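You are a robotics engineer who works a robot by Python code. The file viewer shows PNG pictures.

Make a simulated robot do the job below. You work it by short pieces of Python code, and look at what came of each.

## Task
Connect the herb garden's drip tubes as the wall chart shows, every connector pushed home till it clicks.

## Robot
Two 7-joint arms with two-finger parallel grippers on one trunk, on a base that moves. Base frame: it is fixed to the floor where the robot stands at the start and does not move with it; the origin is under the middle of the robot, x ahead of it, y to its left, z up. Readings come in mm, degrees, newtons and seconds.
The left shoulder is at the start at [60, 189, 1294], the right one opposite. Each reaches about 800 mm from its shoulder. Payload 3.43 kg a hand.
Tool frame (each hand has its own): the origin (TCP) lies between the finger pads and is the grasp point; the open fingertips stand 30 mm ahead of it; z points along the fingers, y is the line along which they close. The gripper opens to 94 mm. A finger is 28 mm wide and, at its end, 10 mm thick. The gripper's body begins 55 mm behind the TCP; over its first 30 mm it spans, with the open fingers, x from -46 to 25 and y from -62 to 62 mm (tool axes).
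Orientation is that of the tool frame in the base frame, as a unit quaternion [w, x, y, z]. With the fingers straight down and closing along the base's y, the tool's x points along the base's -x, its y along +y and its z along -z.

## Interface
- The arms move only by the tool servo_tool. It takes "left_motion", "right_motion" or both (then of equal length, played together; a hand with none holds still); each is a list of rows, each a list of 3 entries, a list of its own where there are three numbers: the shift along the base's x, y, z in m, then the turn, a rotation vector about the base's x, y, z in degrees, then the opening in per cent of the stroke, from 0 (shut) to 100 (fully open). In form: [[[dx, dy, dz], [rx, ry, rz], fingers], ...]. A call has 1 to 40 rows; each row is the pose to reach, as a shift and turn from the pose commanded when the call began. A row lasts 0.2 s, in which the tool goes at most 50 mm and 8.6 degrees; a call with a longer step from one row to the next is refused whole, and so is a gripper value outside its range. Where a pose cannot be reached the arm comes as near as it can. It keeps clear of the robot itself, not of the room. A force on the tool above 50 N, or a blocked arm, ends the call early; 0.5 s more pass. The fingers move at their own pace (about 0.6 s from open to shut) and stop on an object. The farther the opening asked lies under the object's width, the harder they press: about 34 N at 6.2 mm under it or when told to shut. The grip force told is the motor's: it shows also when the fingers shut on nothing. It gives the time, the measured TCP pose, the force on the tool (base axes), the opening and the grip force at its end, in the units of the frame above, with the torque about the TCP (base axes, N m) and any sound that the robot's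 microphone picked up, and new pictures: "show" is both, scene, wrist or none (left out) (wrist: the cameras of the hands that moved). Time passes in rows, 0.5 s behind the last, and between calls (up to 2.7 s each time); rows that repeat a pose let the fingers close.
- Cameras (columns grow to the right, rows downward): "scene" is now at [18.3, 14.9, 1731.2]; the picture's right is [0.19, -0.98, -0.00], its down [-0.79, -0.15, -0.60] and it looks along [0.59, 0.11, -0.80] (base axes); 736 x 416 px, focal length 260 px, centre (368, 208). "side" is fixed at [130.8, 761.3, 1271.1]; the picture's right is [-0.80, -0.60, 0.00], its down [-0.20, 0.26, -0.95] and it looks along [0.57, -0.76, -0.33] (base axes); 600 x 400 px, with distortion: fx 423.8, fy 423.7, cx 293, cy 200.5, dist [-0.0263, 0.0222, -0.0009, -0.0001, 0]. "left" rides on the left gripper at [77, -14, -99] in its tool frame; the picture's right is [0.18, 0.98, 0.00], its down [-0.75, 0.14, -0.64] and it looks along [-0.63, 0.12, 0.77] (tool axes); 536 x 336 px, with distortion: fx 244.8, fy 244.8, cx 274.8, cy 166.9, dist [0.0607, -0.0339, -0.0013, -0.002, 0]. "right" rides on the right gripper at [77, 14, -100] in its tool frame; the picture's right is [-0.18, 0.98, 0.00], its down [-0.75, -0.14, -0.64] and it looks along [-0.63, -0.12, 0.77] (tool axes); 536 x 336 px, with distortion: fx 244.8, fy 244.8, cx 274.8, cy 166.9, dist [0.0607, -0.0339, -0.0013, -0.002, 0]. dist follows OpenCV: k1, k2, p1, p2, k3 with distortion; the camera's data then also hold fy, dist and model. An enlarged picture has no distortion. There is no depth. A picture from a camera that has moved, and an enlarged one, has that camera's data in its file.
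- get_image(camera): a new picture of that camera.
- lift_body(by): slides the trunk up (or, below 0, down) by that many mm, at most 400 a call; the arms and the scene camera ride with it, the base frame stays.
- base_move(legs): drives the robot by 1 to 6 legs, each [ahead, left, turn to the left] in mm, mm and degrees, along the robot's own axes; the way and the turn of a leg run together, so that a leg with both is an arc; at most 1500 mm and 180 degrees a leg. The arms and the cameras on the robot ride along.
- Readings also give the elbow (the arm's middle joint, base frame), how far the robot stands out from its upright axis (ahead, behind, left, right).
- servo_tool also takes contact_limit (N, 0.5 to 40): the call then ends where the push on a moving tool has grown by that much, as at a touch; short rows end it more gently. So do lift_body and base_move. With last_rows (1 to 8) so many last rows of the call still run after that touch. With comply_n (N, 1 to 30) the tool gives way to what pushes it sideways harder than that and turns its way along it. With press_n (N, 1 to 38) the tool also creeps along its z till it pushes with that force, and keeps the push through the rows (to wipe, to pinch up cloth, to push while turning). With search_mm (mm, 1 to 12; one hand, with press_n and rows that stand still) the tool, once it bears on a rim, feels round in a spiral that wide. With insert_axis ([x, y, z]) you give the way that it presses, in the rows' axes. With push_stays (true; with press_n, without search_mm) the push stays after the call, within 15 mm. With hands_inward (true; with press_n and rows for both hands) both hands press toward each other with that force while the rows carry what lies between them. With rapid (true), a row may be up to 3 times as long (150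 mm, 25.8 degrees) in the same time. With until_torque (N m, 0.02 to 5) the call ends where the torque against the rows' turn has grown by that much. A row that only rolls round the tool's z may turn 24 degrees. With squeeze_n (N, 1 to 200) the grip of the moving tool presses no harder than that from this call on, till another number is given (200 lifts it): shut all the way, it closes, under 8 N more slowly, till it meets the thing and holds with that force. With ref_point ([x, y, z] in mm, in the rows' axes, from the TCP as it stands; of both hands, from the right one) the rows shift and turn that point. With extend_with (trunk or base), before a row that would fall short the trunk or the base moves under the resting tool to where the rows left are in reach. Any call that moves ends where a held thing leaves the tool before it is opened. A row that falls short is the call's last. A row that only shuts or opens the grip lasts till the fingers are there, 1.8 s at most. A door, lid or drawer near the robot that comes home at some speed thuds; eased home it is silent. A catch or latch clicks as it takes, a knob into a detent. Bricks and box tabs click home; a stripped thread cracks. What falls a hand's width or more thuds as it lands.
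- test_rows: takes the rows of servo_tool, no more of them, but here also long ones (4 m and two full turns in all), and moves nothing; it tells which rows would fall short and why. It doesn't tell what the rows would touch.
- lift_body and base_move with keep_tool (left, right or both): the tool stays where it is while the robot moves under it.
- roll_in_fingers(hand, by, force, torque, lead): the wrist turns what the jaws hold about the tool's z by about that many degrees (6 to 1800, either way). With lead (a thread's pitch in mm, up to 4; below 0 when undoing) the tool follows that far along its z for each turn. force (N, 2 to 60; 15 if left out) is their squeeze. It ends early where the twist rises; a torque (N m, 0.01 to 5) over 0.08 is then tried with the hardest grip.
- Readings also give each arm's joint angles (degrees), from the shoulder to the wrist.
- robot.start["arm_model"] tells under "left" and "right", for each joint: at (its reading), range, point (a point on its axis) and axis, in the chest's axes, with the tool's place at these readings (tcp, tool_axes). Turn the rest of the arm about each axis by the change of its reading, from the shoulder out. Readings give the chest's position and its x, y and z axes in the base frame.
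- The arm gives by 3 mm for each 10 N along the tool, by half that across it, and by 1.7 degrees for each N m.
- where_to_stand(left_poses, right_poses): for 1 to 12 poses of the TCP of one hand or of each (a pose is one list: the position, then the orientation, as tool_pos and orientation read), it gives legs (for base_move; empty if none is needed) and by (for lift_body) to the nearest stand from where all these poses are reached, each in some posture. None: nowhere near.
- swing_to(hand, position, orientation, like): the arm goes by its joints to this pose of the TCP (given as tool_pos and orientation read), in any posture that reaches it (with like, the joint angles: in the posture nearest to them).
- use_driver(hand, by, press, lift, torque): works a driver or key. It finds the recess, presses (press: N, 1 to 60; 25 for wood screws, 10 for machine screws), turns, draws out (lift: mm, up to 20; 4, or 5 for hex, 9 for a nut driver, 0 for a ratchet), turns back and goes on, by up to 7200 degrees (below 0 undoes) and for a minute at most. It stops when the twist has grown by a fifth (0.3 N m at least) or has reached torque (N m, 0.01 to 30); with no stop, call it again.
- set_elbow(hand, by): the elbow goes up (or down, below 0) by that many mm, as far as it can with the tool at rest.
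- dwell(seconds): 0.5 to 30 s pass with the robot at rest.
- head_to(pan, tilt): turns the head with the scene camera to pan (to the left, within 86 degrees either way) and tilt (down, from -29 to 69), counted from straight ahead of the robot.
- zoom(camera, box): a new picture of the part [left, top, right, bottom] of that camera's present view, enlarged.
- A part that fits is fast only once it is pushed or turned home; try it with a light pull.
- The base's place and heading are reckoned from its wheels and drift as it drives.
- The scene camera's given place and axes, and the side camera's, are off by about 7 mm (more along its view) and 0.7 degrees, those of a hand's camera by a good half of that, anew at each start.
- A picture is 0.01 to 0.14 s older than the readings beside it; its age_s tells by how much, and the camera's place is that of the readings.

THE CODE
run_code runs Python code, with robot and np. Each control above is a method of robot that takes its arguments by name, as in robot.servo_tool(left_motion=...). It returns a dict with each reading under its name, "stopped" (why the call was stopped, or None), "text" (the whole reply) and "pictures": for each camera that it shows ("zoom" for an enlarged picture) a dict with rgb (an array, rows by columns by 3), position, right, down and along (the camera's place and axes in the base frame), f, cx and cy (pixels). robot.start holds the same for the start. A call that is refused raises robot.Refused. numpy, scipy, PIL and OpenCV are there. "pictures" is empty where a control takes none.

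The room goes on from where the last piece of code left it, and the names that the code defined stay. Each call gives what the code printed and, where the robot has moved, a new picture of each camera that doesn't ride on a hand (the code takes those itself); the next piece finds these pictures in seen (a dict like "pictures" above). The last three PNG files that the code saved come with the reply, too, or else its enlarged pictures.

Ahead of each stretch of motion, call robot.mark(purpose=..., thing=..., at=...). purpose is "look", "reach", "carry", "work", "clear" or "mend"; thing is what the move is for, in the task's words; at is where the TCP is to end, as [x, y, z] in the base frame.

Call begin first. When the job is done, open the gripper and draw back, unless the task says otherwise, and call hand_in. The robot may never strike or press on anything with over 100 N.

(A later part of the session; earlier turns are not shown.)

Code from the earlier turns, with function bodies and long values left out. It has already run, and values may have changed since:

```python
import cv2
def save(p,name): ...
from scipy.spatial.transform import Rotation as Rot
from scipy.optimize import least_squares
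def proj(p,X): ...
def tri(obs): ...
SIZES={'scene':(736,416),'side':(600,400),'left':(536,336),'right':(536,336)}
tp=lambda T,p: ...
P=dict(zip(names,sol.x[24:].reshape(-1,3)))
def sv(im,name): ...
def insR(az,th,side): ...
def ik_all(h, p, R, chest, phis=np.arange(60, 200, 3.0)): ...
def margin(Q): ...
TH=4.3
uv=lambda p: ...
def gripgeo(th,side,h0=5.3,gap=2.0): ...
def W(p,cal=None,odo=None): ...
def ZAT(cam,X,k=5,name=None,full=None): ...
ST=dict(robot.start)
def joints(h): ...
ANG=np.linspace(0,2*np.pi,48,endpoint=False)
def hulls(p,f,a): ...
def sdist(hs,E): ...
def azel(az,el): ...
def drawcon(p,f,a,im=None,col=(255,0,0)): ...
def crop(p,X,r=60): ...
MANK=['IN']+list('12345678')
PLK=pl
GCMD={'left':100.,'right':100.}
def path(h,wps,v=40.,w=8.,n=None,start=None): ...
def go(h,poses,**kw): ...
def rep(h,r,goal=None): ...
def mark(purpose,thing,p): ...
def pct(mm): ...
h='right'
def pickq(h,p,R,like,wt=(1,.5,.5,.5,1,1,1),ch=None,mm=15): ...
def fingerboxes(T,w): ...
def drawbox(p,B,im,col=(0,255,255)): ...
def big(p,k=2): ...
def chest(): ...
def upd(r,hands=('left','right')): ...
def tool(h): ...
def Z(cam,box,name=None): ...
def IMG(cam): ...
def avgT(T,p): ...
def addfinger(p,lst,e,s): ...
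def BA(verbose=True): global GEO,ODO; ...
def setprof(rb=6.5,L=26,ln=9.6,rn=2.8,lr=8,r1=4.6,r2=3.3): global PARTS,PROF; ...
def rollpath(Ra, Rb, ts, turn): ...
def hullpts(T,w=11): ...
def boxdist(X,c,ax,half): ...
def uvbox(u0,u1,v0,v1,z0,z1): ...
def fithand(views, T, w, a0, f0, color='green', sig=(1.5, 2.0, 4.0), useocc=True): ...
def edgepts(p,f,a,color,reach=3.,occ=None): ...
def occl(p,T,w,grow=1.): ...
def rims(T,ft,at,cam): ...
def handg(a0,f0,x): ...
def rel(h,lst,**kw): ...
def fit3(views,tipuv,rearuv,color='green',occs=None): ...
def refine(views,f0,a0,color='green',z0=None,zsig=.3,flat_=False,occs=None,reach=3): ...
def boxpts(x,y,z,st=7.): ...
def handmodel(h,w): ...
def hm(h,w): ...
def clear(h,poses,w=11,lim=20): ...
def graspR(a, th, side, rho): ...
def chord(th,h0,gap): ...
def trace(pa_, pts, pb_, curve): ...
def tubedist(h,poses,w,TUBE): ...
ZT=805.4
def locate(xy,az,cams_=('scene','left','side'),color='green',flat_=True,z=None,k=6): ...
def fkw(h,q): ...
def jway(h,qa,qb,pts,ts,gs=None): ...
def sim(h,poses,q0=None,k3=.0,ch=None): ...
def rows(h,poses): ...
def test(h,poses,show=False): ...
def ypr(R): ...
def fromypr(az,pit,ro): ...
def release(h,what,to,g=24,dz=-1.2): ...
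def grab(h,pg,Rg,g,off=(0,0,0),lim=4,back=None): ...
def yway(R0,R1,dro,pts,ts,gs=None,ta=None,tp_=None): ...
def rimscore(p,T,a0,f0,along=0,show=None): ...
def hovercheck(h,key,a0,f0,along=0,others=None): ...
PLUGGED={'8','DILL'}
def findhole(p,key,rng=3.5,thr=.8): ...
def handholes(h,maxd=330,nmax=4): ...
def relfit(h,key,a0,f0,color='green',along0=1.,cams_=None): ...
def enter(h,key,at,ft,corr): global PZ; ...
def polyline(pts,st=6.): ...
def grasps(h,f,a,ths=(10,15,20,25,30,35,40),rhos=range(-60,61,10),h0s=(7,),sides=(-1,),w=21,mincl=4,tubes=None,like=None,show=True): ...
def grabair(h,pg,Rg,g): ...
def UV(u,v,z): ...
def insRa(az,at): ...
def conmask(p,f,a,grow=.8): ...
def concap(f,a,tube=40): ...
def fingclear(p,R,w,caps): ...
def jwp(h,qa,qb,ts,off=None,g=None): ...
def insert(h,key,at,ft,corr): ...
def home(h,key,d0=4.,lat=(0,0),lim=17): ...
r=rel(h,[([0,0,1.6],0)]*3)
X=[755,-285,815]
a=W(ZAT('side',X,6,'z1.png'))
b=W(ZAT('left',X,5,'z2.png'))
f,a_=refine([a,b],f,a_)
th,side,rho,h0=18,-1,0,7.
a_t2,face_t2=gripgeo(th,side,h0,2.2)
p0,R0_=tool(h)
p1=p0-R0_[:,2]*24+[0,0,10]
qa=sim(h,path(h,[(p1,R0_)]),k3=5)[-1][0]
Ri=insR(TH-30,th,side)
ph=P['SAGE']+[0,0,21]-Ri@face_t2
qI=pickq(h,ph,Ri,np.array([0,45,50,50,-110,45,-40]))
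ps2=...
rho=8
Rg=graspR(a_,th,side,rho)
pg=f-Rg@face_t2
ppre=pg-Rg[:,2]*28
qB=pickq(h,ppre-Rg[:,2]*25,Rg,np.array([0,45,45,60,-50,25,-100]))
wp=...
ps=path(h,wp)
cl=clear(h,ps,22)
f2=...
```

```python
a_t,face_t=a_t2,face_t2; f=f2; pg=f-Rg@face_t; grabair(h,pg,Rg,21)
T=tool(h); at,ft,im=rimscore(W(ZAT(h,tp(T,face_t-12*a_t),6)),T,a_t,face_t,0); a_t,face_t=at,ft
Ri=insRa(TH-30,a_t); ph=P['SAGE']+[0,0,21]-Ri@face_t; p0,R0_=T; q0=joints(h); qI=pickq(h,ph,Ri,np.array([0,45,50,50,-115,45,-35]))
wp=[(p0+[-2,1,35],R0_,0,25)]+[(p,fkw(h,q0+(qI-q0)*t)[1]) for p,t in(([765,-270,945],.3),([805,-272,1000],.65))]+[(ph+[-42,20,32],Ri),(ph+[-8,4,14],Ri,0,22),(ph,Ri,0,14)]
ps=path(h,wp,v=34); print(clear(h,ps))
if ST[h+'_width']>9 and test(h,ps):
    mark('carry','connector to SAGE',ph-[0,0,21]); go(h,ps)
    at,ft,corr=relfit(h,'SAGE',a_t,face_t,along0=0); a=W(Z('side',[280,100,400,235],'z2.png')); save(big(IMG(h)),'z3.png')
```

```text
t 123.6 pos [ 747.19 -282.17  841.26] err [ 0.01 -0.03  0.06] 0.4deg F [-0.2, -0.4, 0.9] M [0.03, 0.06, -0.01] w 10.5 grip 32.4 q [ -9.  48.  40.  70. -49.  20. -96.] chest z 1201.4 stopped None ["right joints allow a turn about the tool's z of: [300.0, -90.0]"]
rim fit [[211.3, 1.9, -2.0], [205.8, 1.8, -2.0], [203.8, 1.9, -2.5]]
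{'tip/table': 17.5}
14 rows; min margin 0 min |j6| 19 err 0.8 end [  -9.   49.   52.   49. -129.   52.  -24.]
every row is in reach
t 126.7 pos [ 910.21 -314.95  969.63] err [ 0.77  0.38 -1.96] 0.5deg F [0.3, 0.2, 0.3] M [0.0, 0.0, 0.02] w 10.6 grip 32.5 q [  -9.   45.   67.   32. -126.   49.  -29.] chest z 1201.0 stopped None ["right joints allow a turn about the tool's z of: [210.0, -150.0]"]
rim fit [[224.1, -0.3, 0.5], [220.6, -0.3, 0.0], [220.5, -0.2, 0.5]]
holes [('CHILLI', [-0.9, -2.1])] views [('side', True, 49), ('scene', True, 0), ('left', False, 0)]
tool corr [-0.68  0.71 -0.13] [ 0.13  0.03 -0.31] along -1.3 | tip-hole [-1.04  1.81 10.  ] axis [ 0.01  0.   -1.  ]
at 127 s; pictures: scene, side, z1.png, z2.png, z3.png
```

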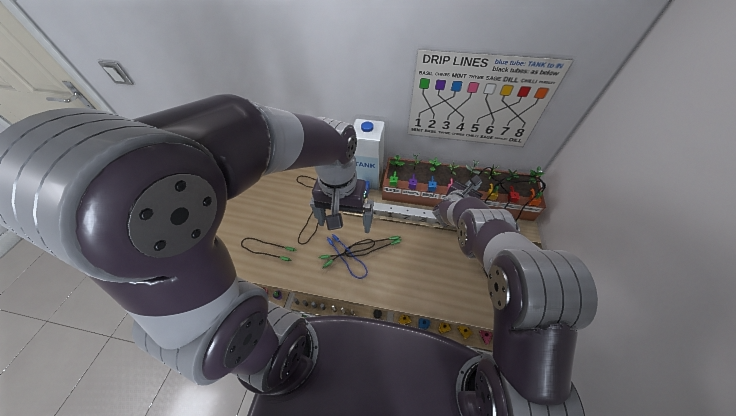

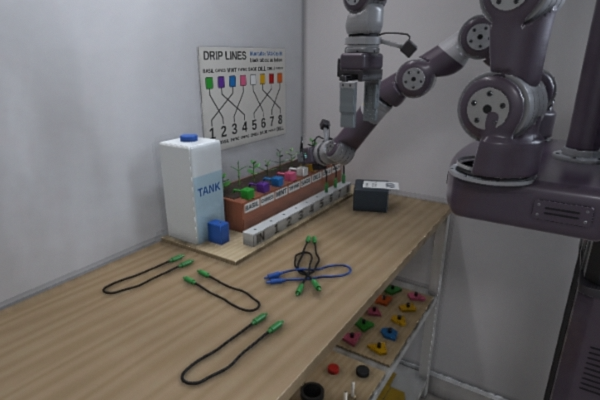

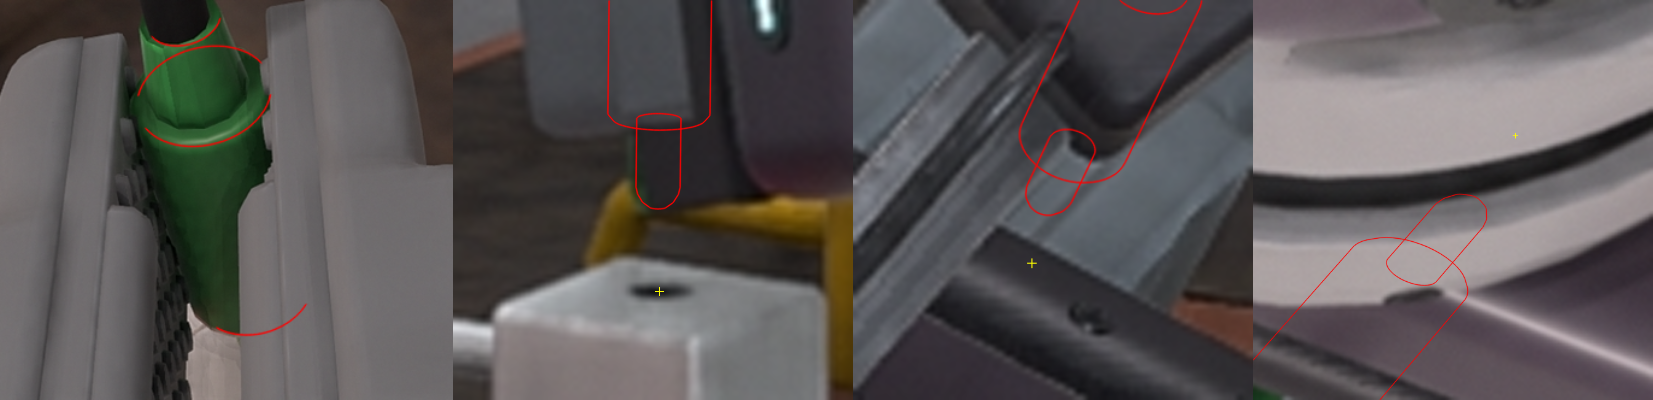

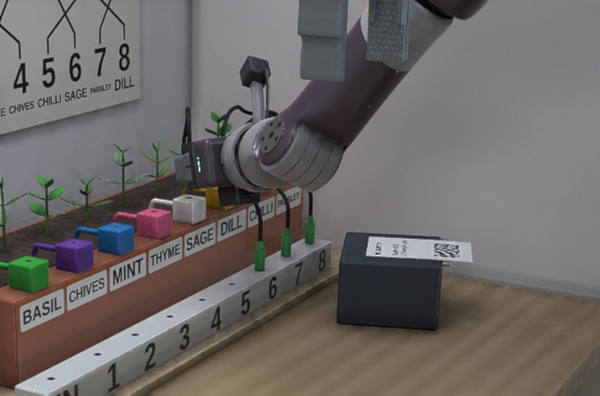

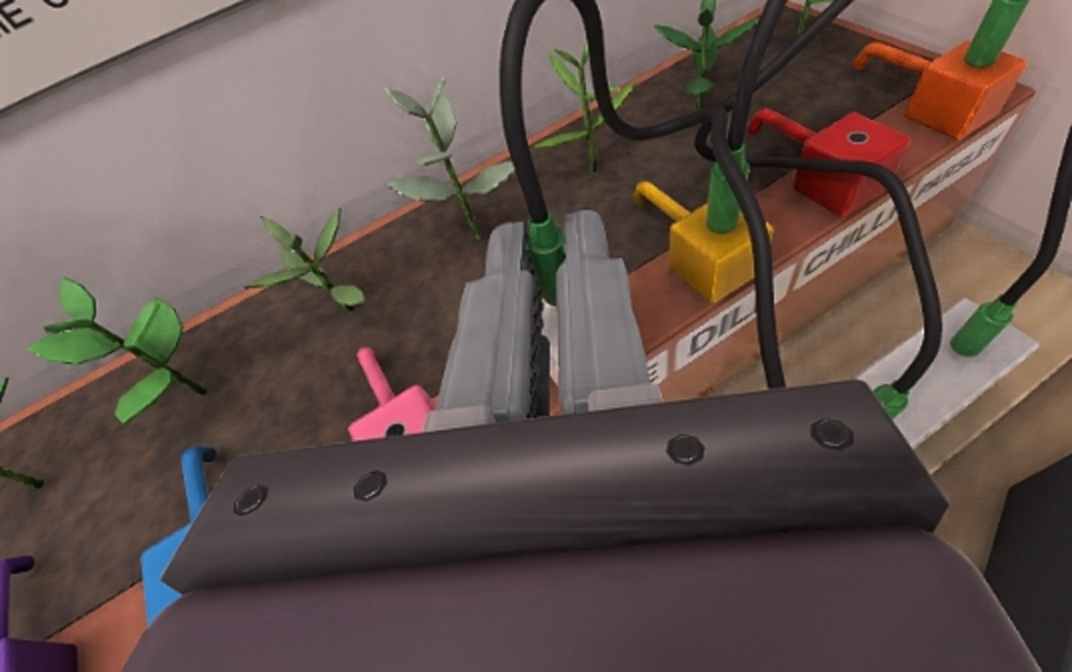

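```python
def occl2(p,T,w,grow=1.,h=None):
    m=occl(p,T,w,grow)
    if p['cam']!=h:
        m2=np.zeros_like(m)
        for x,y,z in(((-28,26),(-54,54),(-105,-53)),((-47,-27),(-19,19),(-105,-58))):
            B=np.array([tp(T,[i,j,k]) for i in x for j in y for k in z])
            if np.linalg.norm(B.mean(0)-p['position'])<np.linalg.norm(tp(T,[0,0,28])-p['position']): cv2.fillConvexPoly(m2,np.round(cv2.convexHull(proj(p,B).astype(np.float32))).astype(np.int32),1)
        m|=m2
    return m
ZB={'right':-1.8,'left':-1.5}
def relfit(h,key,a0,f0,color='green',along0=0.,cams_=None):
    T=tool(h); v1=W(ZAT(h,tp(T,f0-12*a0),6)); at,ft,im=rimscore(v1,T,a0,f0,along0)
    camt=T[1].T@(v1['position']-T[0]); los=(ft-13*at)-camt; los[1]=0; los=los/(los@at)
    hs=handholes(h); vs=[]
    for cam in cams_ or('side','scene','left' if h=='right' else 'right'):
        full=IMG(cam); wf=W(full); c=proj(wf,P[key])
        if (P[key]-wf['position'])@wf['along']<50 or not(0<c[0]<SIZES[cam][0] and 0<c[1]<SIZES[cam][1]): continue
        v=W(ZAT(cam,P[key]+[0,0,8],6,full=full)); sh=None
        for k in sorted([k for k in MANK+PLK+['TANK'] if k not in PLUGGED],key=lambda k:np.linalg.norm(P[k]-P[key]))[:4]:
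            u=findhole(v,k,2.5)
            if u is not None: sh=u-proj(v,P[k]); break
        if sh is not None: v['cx']+=sh[0]; v['cy']+=sh[1]
        vs.append((v,sh is not None))
    def g(x):
        R=Rot.from_rotvec(np.radians(x[3:6])).as_matrix()@T[1]; TT=(T[0]+x[:3],R); return TT,ft+los*x[6]
    x=np.zeros(7+2*len(vs)); x[2]=ZB[h]
    for rc in(3.,1.6):
        TT,f_=g(x); Es=[]
        for v,_ in vs:
            fw,aw=tp(TT,f_),TT[1]@at; oc=occl2(v,TT,10.3,.9,h); E,px=edgepts(v,fw,aw,color,rc,oc)
            if len(E): E=E[np.linalg.norm(E-proj(v,fw+7*aw),axis=1)<7.5*px]
            if len(E)<12: E=E[:0]
            Es.append((E,px))
        def r(x):
            TT,f_=g(x); out=[(x[:3]-[0,0,ZB[h]])/.9,x[3:6]/.12,[x[6]/1.3]]; dR=TT[1]@T[1].T
            for v,k,u in hs:
                X=T[0]+dR.T@(P[k]-TT[0]); out.append((proj(v,X)-u)/(v['f']/np.linalg.norm(X-v['position']))/.45)
            for i,((v,ok),(E,px)) in enumerate(zip(vs,Es)):
                s=x[7+2*i:9+2*i]; out.append(s/(.2 if ok else 1.))
                if len(E): out.append((sdist(hulls(v,tp(TT,f_),TT[1]@at),E+s*px)-.3)/px/.3*np.sqrt(6/len(E)))
            return np.concatenate(out)
        x0=x.copy(); s=least_squares(lambda d:r(x0+d-100),np.full(len(x),100.),diff_step=3e-4,loss='soft_l1',f_scale=1.,max_nfev=20); x=x0+s.x-100
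    TT,f_=g(x); tip=tp(TT,f_+10.2*at)
    print('holes',[(k,((u-proj(v,P[k]))/(v['f']/np.linalg.norm(P[k]-v['position']))).round(1).tolist()) for v,k,u in hs],'views',[(v['cam'],ok,len(E)) for (v,ok),(E,_) in zip(vs,Es)])
    print('tool corr',x[:3],x[3:6],'along %.1f'%(along0+x[6]),'| tip-hole',tip-P[key],'axis',TT[1]@at)
    out=[cv2.resize(im[:,80:456],(453,400))]
    for v,_ in vs:
        px=v['f']/((tip-v['position'])@v['along']); b2=big(crop(v,P[key]+[0,0,10],int(round(22*px))),5)
        if b2['rgb'].size==0: continue
        im2=drawcon(b2,tp(TT,f_),TT[1]@at); cv2.drawMarker(im2,tuple(np.round(proj(b2,P[key])).astype(int)),(255,255,0),0,9); out.append(cv2.resize(im2,(400,400)))
    sv(np.hstack(out),'z1.png')
    return at,f_,tip-tp(T,f_+10.2*at)
at,ft,corr=relfit(h,'SAGE',a_t,face_t)
```

```text
rim fit [[223.6, -0.3, 0.5], [221.2, -0.3, 0.0], [219.9, -0.2, 0.5]]
holes [('CHILLI', [-0.9, -2.1])] views [('side', True, 0), ('scene', True, 0), ('left', False, 0)]
tool corr [-0.83 -0.52 -1.73] [-0.01  0.01 -0.04] along 0.0 | tip-hole [-0.06  0.12  7.16] axis [ 0.01 -0.   -1.  ]
at 127 s; pictures: z1.png
```

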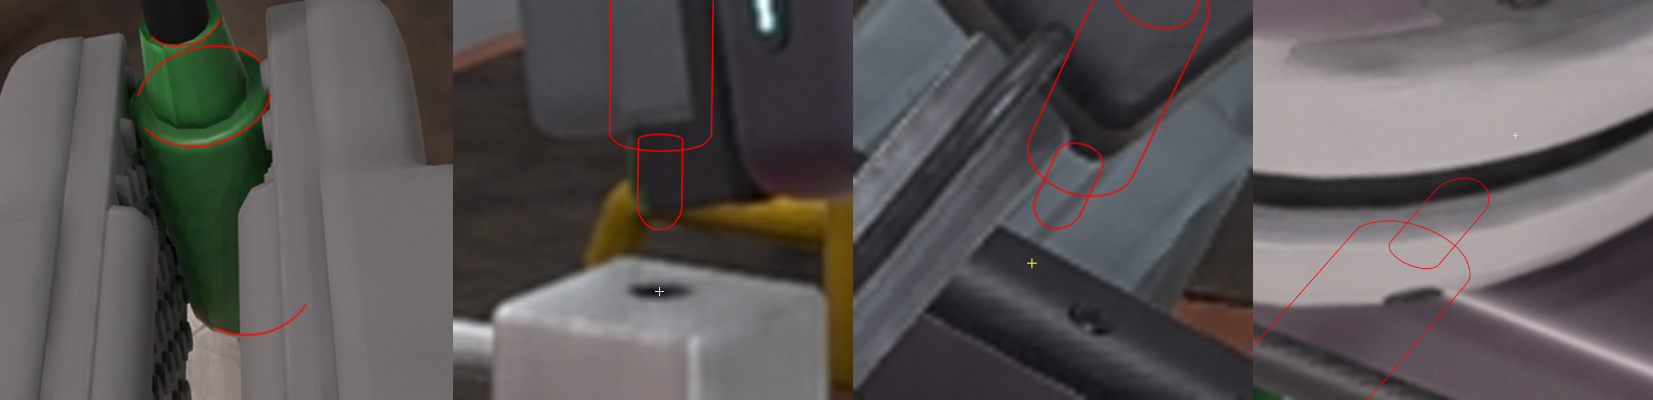

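```python
T=tool(h); v=W(ZAT('side',P['SAGE']+[0,0,15],6)); u=findhole(v,'SAGE'); sh=u-proj(v,P['SAGE']); v['cx']+=sh[0]; v['cy']+=sh[1]; print(sh)
b2=big(crop(v,P['SAGE']+[0,0,22],50),8); TT=(T[0]+corr,T[1]); im=drawcon(b2,tp(TT,ft),T[1]@at)
for B in fingerboxes(TT,10.6)[::2]: drawbox(b2,B,im)
br=np.clip(b2['rgb']*2.2,0,255).astype(np.uint8)
sv(np.hstack([im,br]),'z1.png'); print(b2['f']/((P['SAGE']-b2['position'])@b2['along']))
v1=W(ZAT(h,P['THYME'],5)); im=v1['rgb'].copy(); X=P['THYME']-corr+3.05*np.stack([np.cos(ANG),np.sin(ANG),0*ANG],1); cv2.polylines(im,[np.round(proj(v1,X)*8).astype(np.int32)],True,(255,255,0),1,cv2.LINE_AA,3); sv(im,'z2.png')
```

```text
[-0.06 -0.12]
14.367747857295146
at 127 s; pictures: z1.png, z2.png
```

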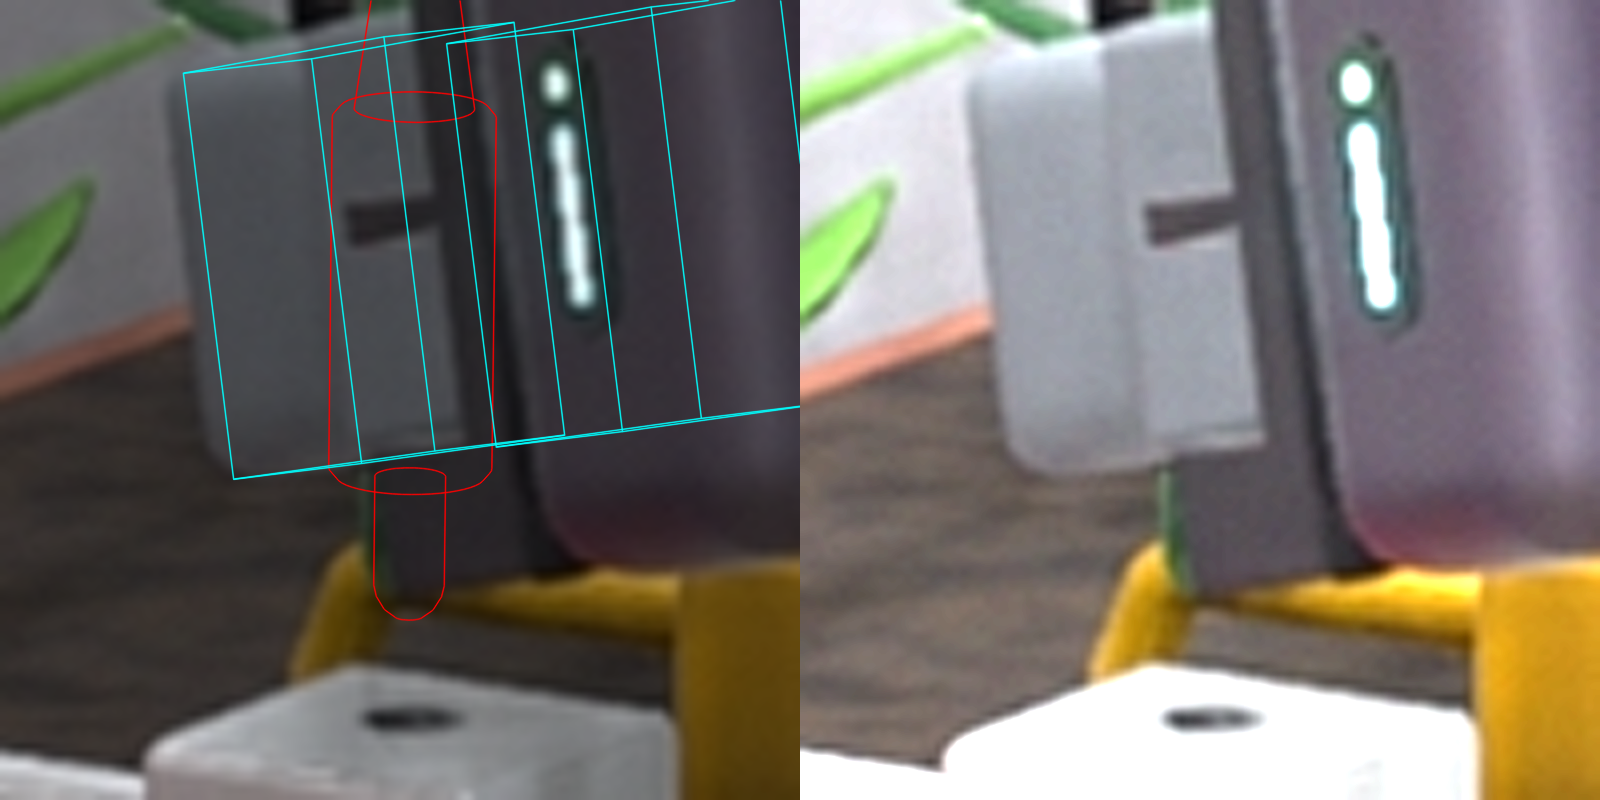

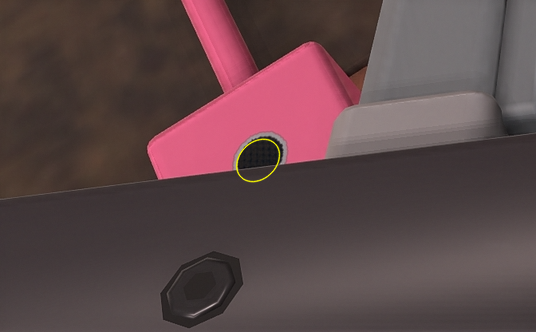

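```python
print(insert(h,'SAGE',at,ft,corr+[-.25,1.1,1.3]))
```

```text
t 128.4 pos [ 910.19 -315.72  958.75] err [-0.33  0.45  1.57] 0.3deg F [0.4, 1.5, 2.7] M [-0.02, -0.1, 0.0] w 10.6 grip 33.2 q [  -9.   48.   66.   31. -127.   49.  -29.] chest z 1201.8 stopped None ["right joints allow a turn about the tool's z of: [210.0, -150.0]"]
depth 2.4
t 130.4 pos [ 910.18 -316.3   950.28]  F [0.1, -0.7, 12.0] M [-0.16, -0.25, -0.05] w 10.6 grip 32.9 q [  -9.   50.   65.   29. -128.   50.  -28.] chest z 1202.7 stopped None ["right joints allow a turn about the tool's z of: [210.0, -150.0]", 'heard: snap']
depth 10.9
t 131.3 pos [ 910.04 -315.9   951.43]  F [3.0, 0.7, -2.5] M [0.05, -0.03, 0.09] w 10.6 grip 32.9 q [  -9.   49.   66.   30. -127.   49.  -28.] chest z 1201.4 stopped None ["right joints allow a turn about the tool's z of: [210.0, -150.0]"]
pull: moved 1.2 mean F [2.97, 1.07, -2.03]
True
at 131 s; pictures: scene, side, z1.png
```

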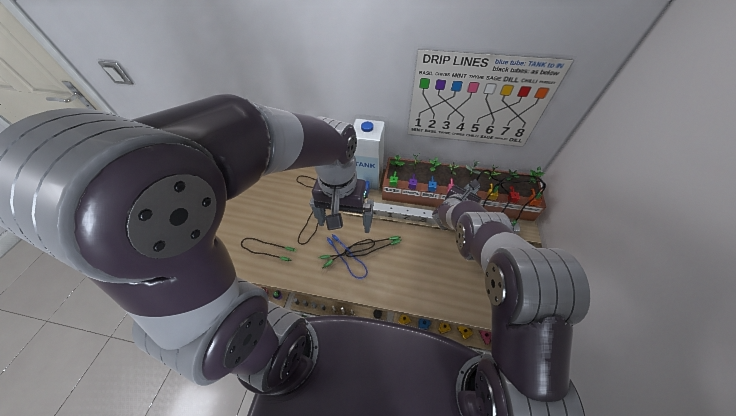

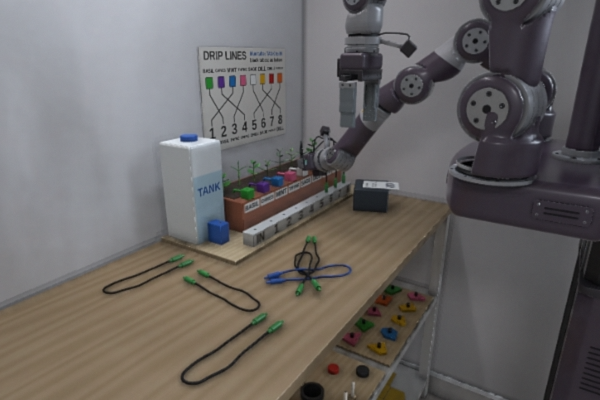

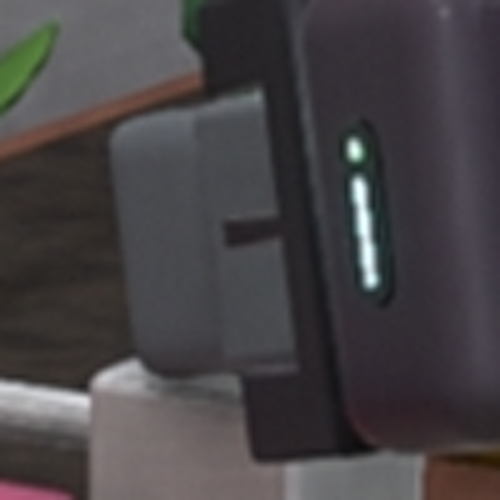

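```python
X=[660,35,808]; b=W(ZAT('left',X,5)); a=W(ZAT('side',X,6)); c_=W(ZAT('scene',X,6))
sv(np.clip(big(b,2)['rgb']*1.5,0,255).astype(np.uint8),'z1.png'); sv(np.clip(big(a,2)['rgb']*1.7,0,255).astype(np.uint8),'z2.png'); sv(np.clip(big(c_,2)['rgb']*1.8,0,255).astype(np.uint8),'z3.png')
```

```text
at 131 s; pictures: z1.png, z2.png, z3.png
```

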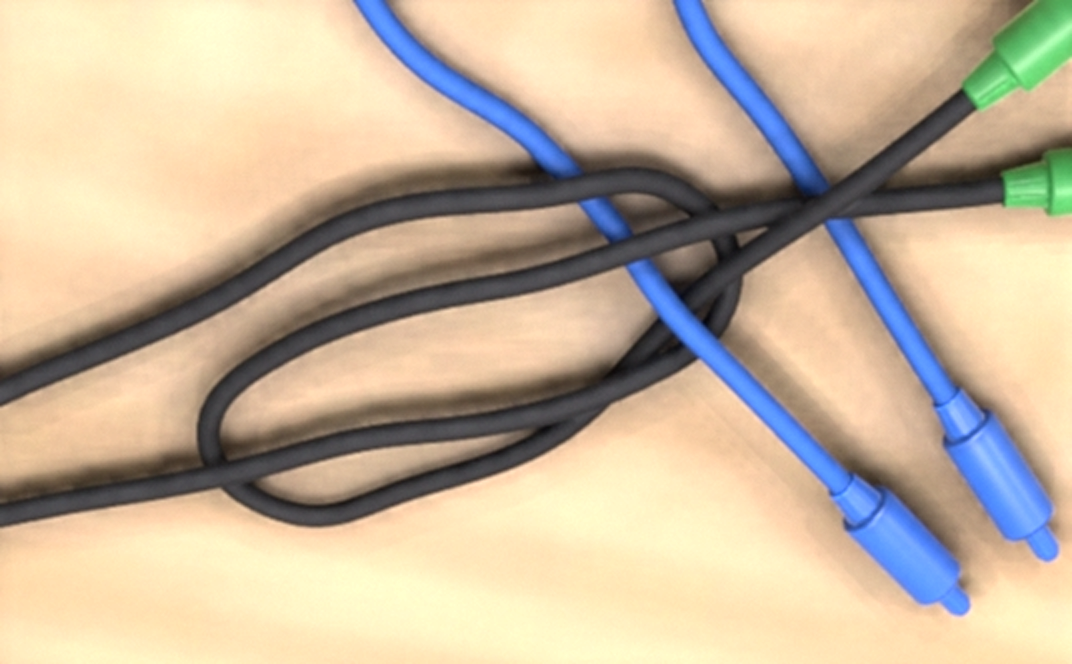

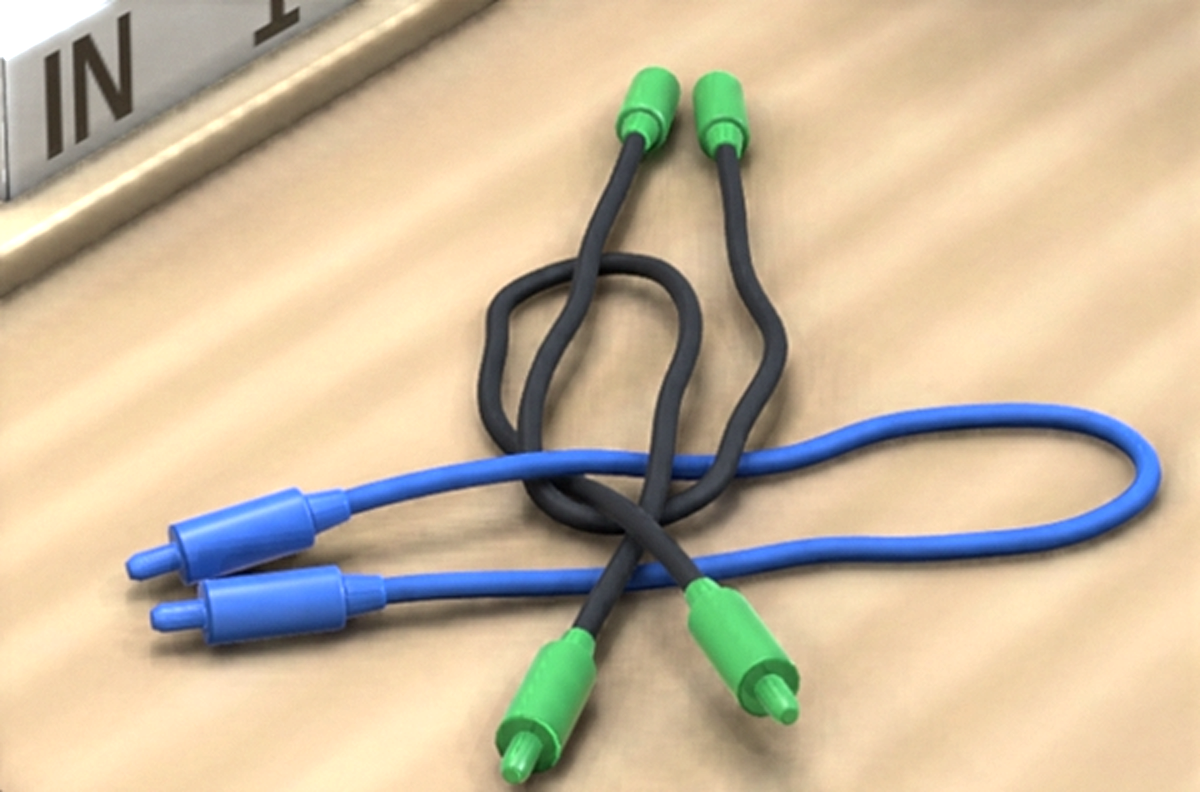

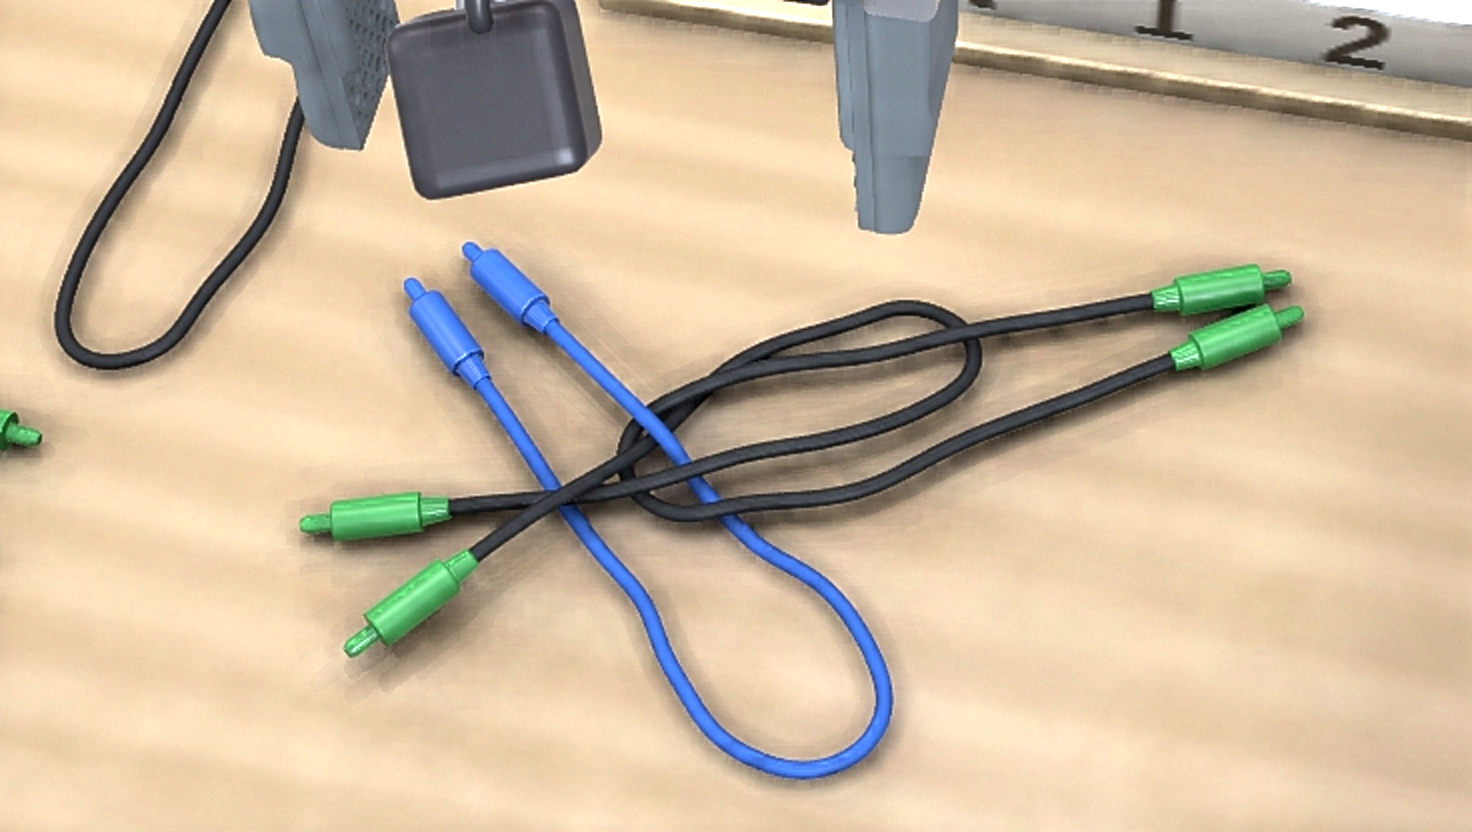

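```python
def loc3(xyz,az,el=0,cams_=('scene','left','side'),color='green',k=6,occ=None):
    mid=np.array(xyz,float); a=azel(az,el); vs=[W(ZAT(c,mid,k)) for c in cams_]
    return refine(vs,mid+13*a,a,color,occs=None if occ is None else [conmask(v,*occ) for v in vs],reach=4)
print(tri([(b,995/2,478/2),(c_,443/2,327/2),(a,272/2,603/2)]),tri([(b,903/2,548/2),(c_,506/2,282/2),(a,238/2,535/2)]))
mn=tri([(b,995/2,478/2),(c_,443/2,327/2),(a,272/2,603/2)])[0]; mf=tri([(b,903/2,548/2),(c_,506/2,282/2),(a,238/2,535/2)])[0]
fBf,aBf=loc3(mf,58,-8,color='blue',cams_=('scene','left')); fBn,aBn=loc3(mn,48,0,color='blue',occ=(fBf,aBf))
def branches(h,p,R,mm=3):
    Q=ik_all(h,p,R,chest()); qs=[]
    for sg in(-1,1):
        Qs=Q[(np.sign(Q[:,5])==sg)&(margin(Q)>mm)] if len(Q) else Q
        if len(Qs): qs.append(Qs[np.argmin(np.abs(Qs[:,2]-45)-np.minimum(margin(Qs),12)*3)].round().astype(int).tolist())
    return qs
for th in(15,25):
    at_,fc=gripgeo(th,-1,5.2,2); R=graspR(aBn,th,-1,0); print(th,'pick',branches('left',fBn-R@fc,R),fingclear(fBn-R@fc,R,17,[concap(fBf,aBf)]))
    for key in('IN','TANK'):
        for az in(-40,-25,25,40):
            R=insR(TH+az,th,-1); p=P[key]-R@fc; print('  ',key,az,branches('left',p,R),clear('left',[(p,R)],11,10))
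```

```text
(array([666.74, 133.29, 805.48]), [0.3, 1.0, 0.7]) (array([685.8 , 119.85, 807.21]), [0.4, 0.7, 0.3])
face [686.67 126.36 815.92] axis [ 0.54  0.83 -0.16] az 57.0 el -9.2 shifts [[-0.3, -0.1], [-0.3, -0.1]] n [120, 120] err 0.06
face [674.07 143.05 805.42] axis [0.63 0.78 0.  ] az 51.0 el 0.2 shifts [[-0.5, 0.1], [-0.3, 0.2], [0.1, -0.0]] n [120, 120, 120] err 0.06
15 pick [[2, 44, 43, 84, 80, -11, -36], [2, 44, 43, 84, -100, 11, 144]] -3.596208065116614
   IN -40 [[11, 62, 61, 36, -58, -63, -162]] {'tip/manifold': 2.1, 'body/manifold': 7.9}
   IN -25 [[4, 53, 86, 17, -35, -55, -166]] {'tip/manifold': 2.1, 'body/manifold': 8.0}
   IN 25 [[-26, 61, 62, 36, 57, -62, 162]] {'tip/manifold': 2.1, 'body/manifold': 8.0}
   IN 40 [[-30, 73, 42, 37, 79, -67, 153]] {'tip/manifold': 2.1, 'body/manifold': 7.9}
   TANK -40 [[15, 76, 45, 20, -72, -57, -142]] {'tip/tank': 7.6, 'tip/tankblock': 1.8}
   TANK -25 [[10, 67, 49, 37, -43, -54, -161], [10, 65, 66, 13, 131, 48, 27]] {'tip/tankblock': 1.8}
   TANK 25 [[-15, 70, 43, 41, 49, -56, 159], [-15, 67, 61, 16, -125, 50, -30]] {'tip/tankblock': 1.8}
   TANK 40 [[-20, 80, 41, 17, 77, -59, 137]] {'tip/tank': 7.6, 'tip/tankblock': 1.8, 'body/planter': 6.3}
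25 pick [[-2, 45, 43, 89, 54, -23, -6], [-2, 35, 62, 74, -112, 20, 160]] -3.596208065116575
   IN -40 [[10, 55, 58, 46, -60, -53, -160], [10, 53, 65, 38, 117, 51, 23]] {'tip/manifold': 2.1}
   IN -25 [[3, 44, 84, 29, -38, -45, -164], [3, 44, 84, 29, 142, 45, 16]] {'tip/manifold': 2.1}
   IN 25 [[-24, 54, 59, 46, 60, -53, 160], [-24, 52, 66, 37, -118, 51, -23]] {'tip/manifold': 2.1}
   IN 40 [[-28, 66, 43, 45, 83, -58, 150]] {'tip/manifold': 2.1}
   TANK -40 [[14, 68, 45, 27, -79, -49, -137], [14, 68, 45, 27, 101, 49, 43]] {'tip/tank': 7.6, 'tip/tankblock': 1.8}
   TANK -25 [[9, 61, 44, 48, -47, -44, -158], [9, 61, 44, 48, 133, 44, 22]] {'tip/tankblock': 1.8}
   TANK 25 [[-14, 62, 46, 42, 55, -44, 153], [-14, 62, 46, 42, -125, 44, -27]] {'tip/tankblock': 1.8}
   TANK 40 [[-19, 72, 43, 24, 85, -51, 133], [-19, 72, 43, 24, -95, 51, -47]] {'tip/tank': 7.6, 'tip/tankblock': 1.8, 'body/planter': 8.6}
at 131 s; pictures: fit.png
```

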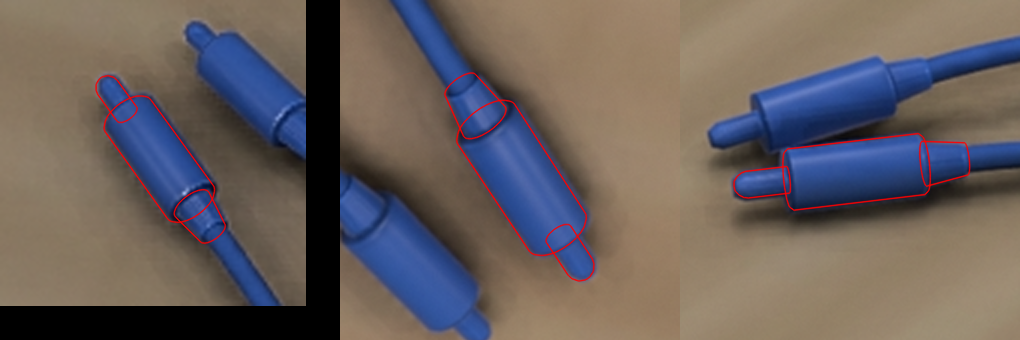

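```python
fBf,aBf=mf+13*azel(57,-8),azel(57,-8)
th,side=25,-1; a_t,face_t=gripgeo(th,side,5.2,2.2); Rg=graspR(aBn,th,side,0); pg=fBn-Rg@face_t; ppre=pg+[0,0,35]
print(fingclear(pg,Rg,16.5,[concap(fBf,aBf)]))
q0=joints('left'); qB=pickq('left',ppre,Rg,np.array([-2,40,43,89,54,-23,-6])); print(qB)
wpl=jwp('left',q0,qB,(.2,.4,.6,.8)); wpl=[(p,R,g) for (p,R,_),g in zip(wpl,(80,55,35,22))]+[(ppre,Rg,pct(16.5))]
print([w[0] for w in wpl]); pl_=path('left',wpl); test('left',pl_); print(clear('left',pl_,50))
p0,R0_=tool('right'); wpr=[(p0-R0_[:,2]*28+[0,0,8],R0_,pct(22),22),(UV(790,-335,1010),R0_),(UV(725,-335,1030),insR(TH-25,40,-1))]
pr_=path('right',wpr); test('right',pr_)
def go2(pl,pr,**kw):
    n=max(len(pl),len(pr)); pl=pl+[pl[-1]]*(n-len(pl)); pr=pr+[pr[-1]]*(n-len(pr))
    r=upd(robot.servo_tool(left_motion=rows('left',pl),right_motion=rows('right',pr),**kw)); GCMD['left']=float(pl[-1][2]); GCMD['right']=float(pr[-1][2]); rep('left',r,pl[-1]); rep('right',r,pr[-1]); return r
```

```text
0.074825416863745
[ -2.52  40.47  38.49  96.54  57.37 -22.47  -8.94]
[array([ 604.92,  -15.81, 1126.33]), array([ 654.62,  -13.84, 1067.42]), array([ 686.54,   13.4 , 1001.14]), array([689.7 ,  61.7 , 931.76]), array([656.67, 121.55, 868.25])]
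12 rows; min margin 5 min |j6| 2 err 0.1 end [ -3.  49.  22. 107.  51. -25.  -2.]
every row is in reach
{}
8 rows; min margin 0 min |j6| 34 err 9.9 end [ -16.    2.   66.   87. -116.   34.  -30.]
every row is in reach
at 131 s; pictures: scene, side
```

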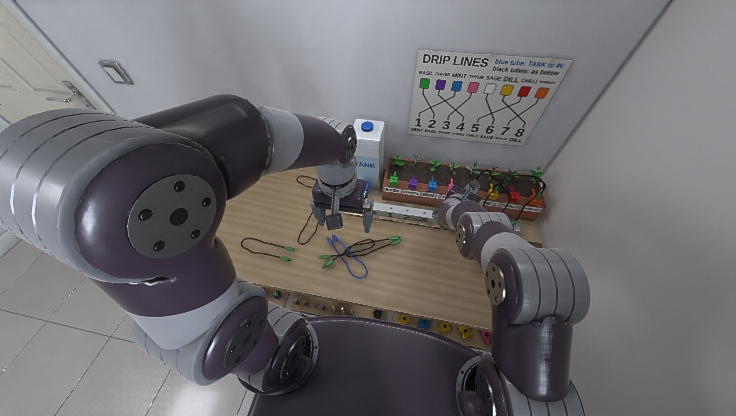

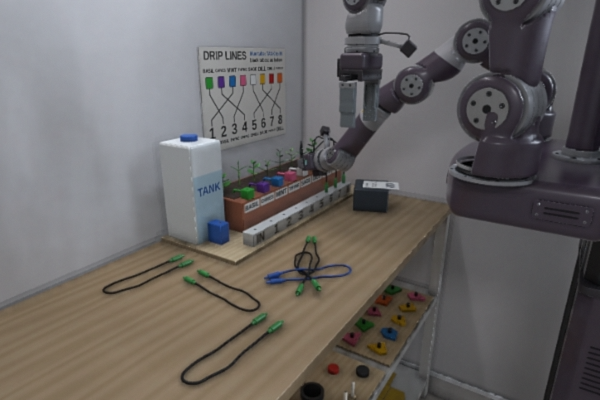

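```python
wpr=[(p0-R0_[:,2]*28+[0,0,8],R0_,pct(22),22),(UV(790,-340,1005),insR(TH-28,28,-1)),(UV(735,-345,1025),insR(TH-25,42,-1))]
release('right','connector in SAGE',wpr[-1][0],g=22,dz=-1)
h='left'; pl_=path('left',wpl); pr_=path('right',wpr,v=25)
mark('reach','connector of the blue tube',pg); go2(pl_,pr_)
T=tool(h); vs=[W(ZAT(cm,fBn-10*aBn,k)) for cm,k in(('left',4),('side',6),('scene',6))]
f2,a2=refine(vs[:2],fBn,aBn,'blue',z0=ZT,flat_=True,occs=[occl(v,T,16.5)|conmask(v,fBf,aBf,0) *(v['cam']=='side') for v in vs[:2]]); print(f2-fBn)
v4=ZAT('left',tp(T,[0,0,25]),4); b=big(v4); im=b['rgb'].copy()
for B in fingerboxes(T,ST['left_width'])[::2]: drawbox(W(b),B,im)
sv(im,'z1.png'); _=Z('side',[270,90,410,225],'z2.png')
```

```text
t 132.2 pos [ 909.28 -316.19  952.03]  F [-0.3, -0.1, 0.2] M [-0.02, 0.05, 0.01] w 22.7 grip 0.1 q [  -9.   49.   66.   30. -127.   49.  -29.] chest z 1202.1 stopped None ["right joints allow a turn about the tool's z of: [210.0, -150.0]"]
t 135.7 pos [654.53 119.72 868.45] err [-2.14 -1.83  0.2 ] 0.2deg F [-0.3, 0.0, -0.2] M [0.0, -0.02, -0.05] w 16.8 grip 0.2 q [ -3.  50.  22. 109.  50. -25.  -1.] chest z 1202.1 stopped None ["left joints allow a turn about the tool's z of: [170.0, -240.0]", "right joints allow a turn about the tool's z of: [230.0, -150.0]"]
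t 135.7 pos [ 758.69 -289.   1024.21] err [-0.11 -0.08 -0.79] 0.4deg F [0.5, -0.6, -0.3] M [-0.02, 0.02, 0.0] w 22.7 grip 0.1 q [ -13.   -4.   77.   76. -110.   29.  -40.] chest z 1202.1 stopped None ["left joints allow a turn about the tool's z of: [170.0, -240.0]", "right joints allow a turn about the tool's z of: [230.0, -150.0]"]
face [673.72 143.48 805.56] axis [0.63 0.78 0.01] az 51.0 el 0.4 shifts [[0.0, -0.3], [0.1, 0.1]] n [116, 120] err 0.06
[-0.34  0.43  0.14]
at 136 s; pictures: scene, side, fit.png, z1.png, z2.png
```

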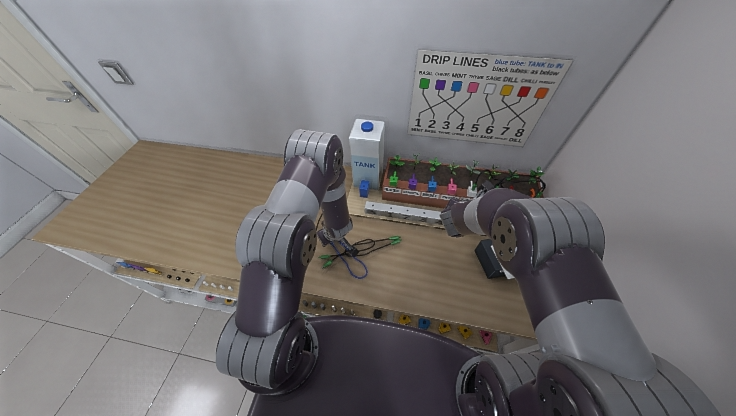

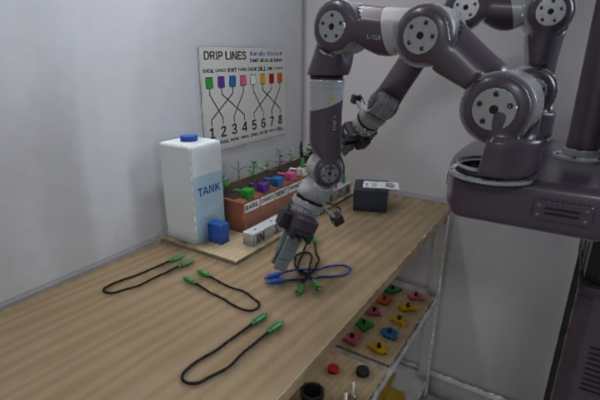

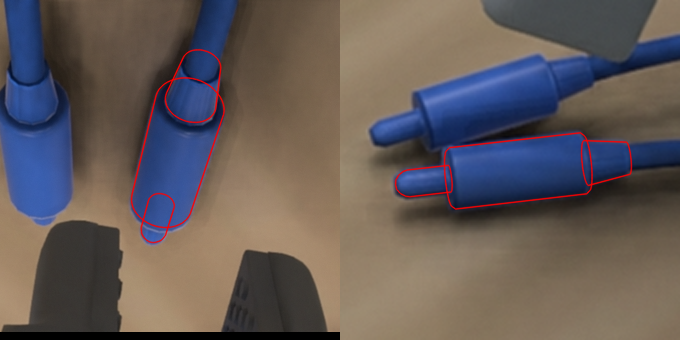

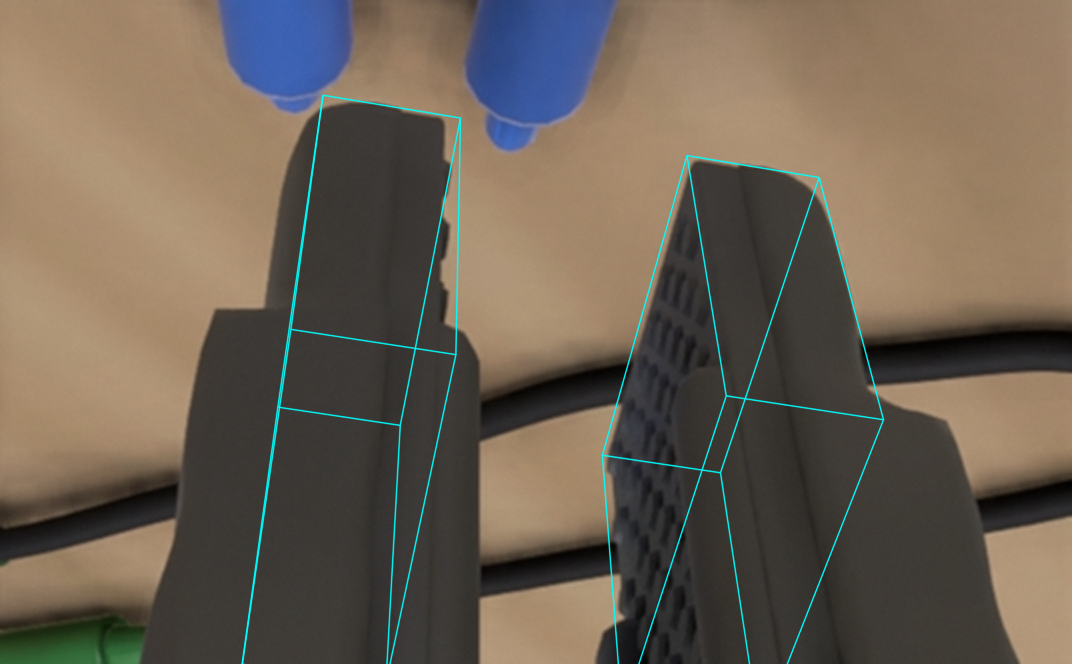

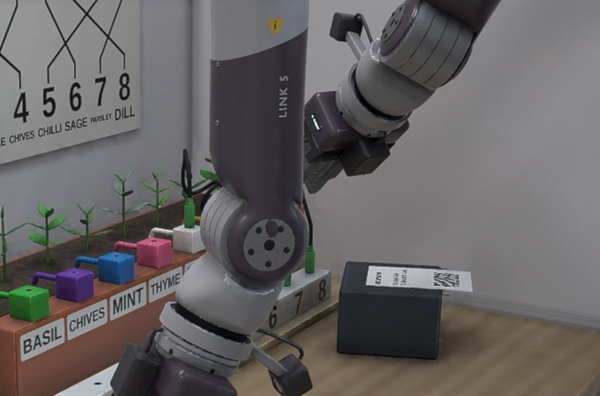

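```python
f=(f2+fBn)/2; pg=f-Rg@face_t
r=grab(h,pg,Rg,16.5,off=Rg[:,1]*.4)
T=tool(h); at,ft,im=rimscore(W(ZAT(h,tp(T,face_t-12*a_t),5)),T,a_t,face_t,0); sv(im,'z1.png')
Ri=insR(TH-38,th,side); p0,R0_=T
wp=[(p0+[0,0,30],R0_,0,22)]+yway(R0_,Ri,180,[[660,112,930],[668,95,1010],[672,80,1090],[675,70,1165]],[.08,.22,.38,.52])
ps=path(h,wp,v=28); test(h,ps,True)
```

```text
t 138.9 pos [657.92 122.74 834.41] err [1.42 0.96 1.09] 0.4deg F [0.1, -0.5, 0.1] M [0.0, 0.01, -0.01] w 10.2 grip 34.1 q [ -2.  55.  23. 103.  48. -26.   2.] chest z 1202.1 stopped None ["left joints allow a turn about the tool's z of: [180.0, -230.0]"]
rim fit [[150.6, 1.0, 1.0], [149.8, 1.0, 0.5], [148.7, 1.2, 1.0]]
20 rows; min margin 13 min |j6| 11 err 0.0 end [  -3.   -1.   14.  133.   20.  -12. -109.]
[ -3.  53.  24. 103.  49. -26.   0.]
[ -3.  45.  24. 109.  51. -25.  -9.]
[ -5.  37.  22. 116.  52. -25. -24.]
[ -6.  31.  21. 120.  51. -26. -39.]
[ -6.  26.  19. 123.  50. -26. -52.]
[ -7.  21.  18. 127.  47. -25. -66.]
[ -7.  16.  17. 130.  43. -24. -78.]
[ -6.  11.  15. 132.  39. -21. -91.]
[  -5.    6.   14.  133.   33.  -18. -102.]
[  -3.    0.   13.  133.   23.  -13. -109.]
every row is in reach
at 139 s; pictures: scene, side, z1.png
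```

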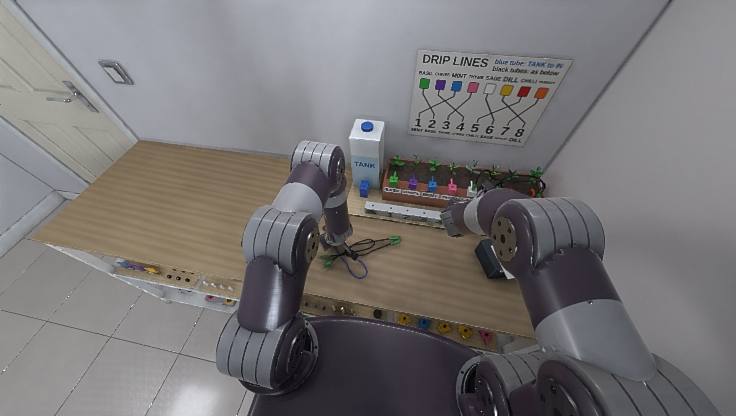

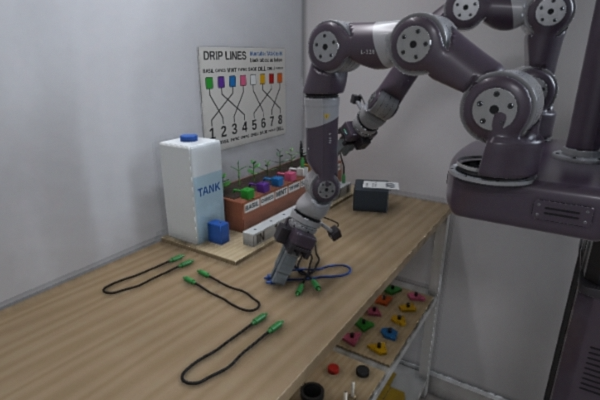

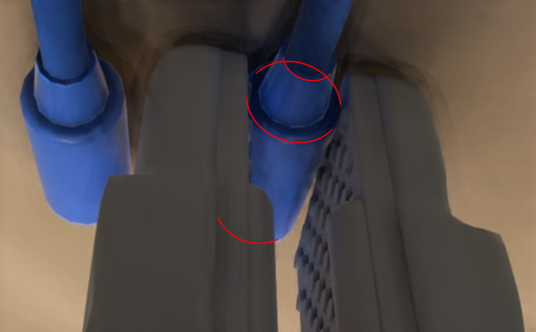

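```python
a_t,face_t=at,ft
wp=[(p0+[0,0,30],R0_,0,22)]+yway(R0_,Ri,180,[[660,100,930],[666,70,1010],[672,45,1080]],[.08,.22,.36])
ps=path(h,wp,v=26)
if test(h,ps):
    mark('carry','blue tube, out of the pile toward IN',P['IN']-Ri@face_t); go(h,ps)
    _=Z('side',[220,110,420,320],'z1.png'); save(big(IMG('right')),'z2.png'); _=Z('scene',[290,180,450,300],'z3.png')
```

```text
15 rows; min margin 16 min |j6| 24 err 0.0 end [-14.  14.  14. 131.  53. -24. -91.]
every row is in reach
t 142.4 pos [ 671.86   46.38 1079.38] err [-0.14  1.38 -0.62] 0.3deg F [-0.2, 0.2, -0.1] M [0.0, -0.01, -0.04] w 10.2 grip 34.3 q [-14.  21.   2. 138.  51. -24. -89.] chest z 1202.1 stopped None ["left joints allow a turn about the tool's z of: [80.0, -300.0]"]
at 146 s; pictures: scene, side, z1.png, z2.png, z3.png
```

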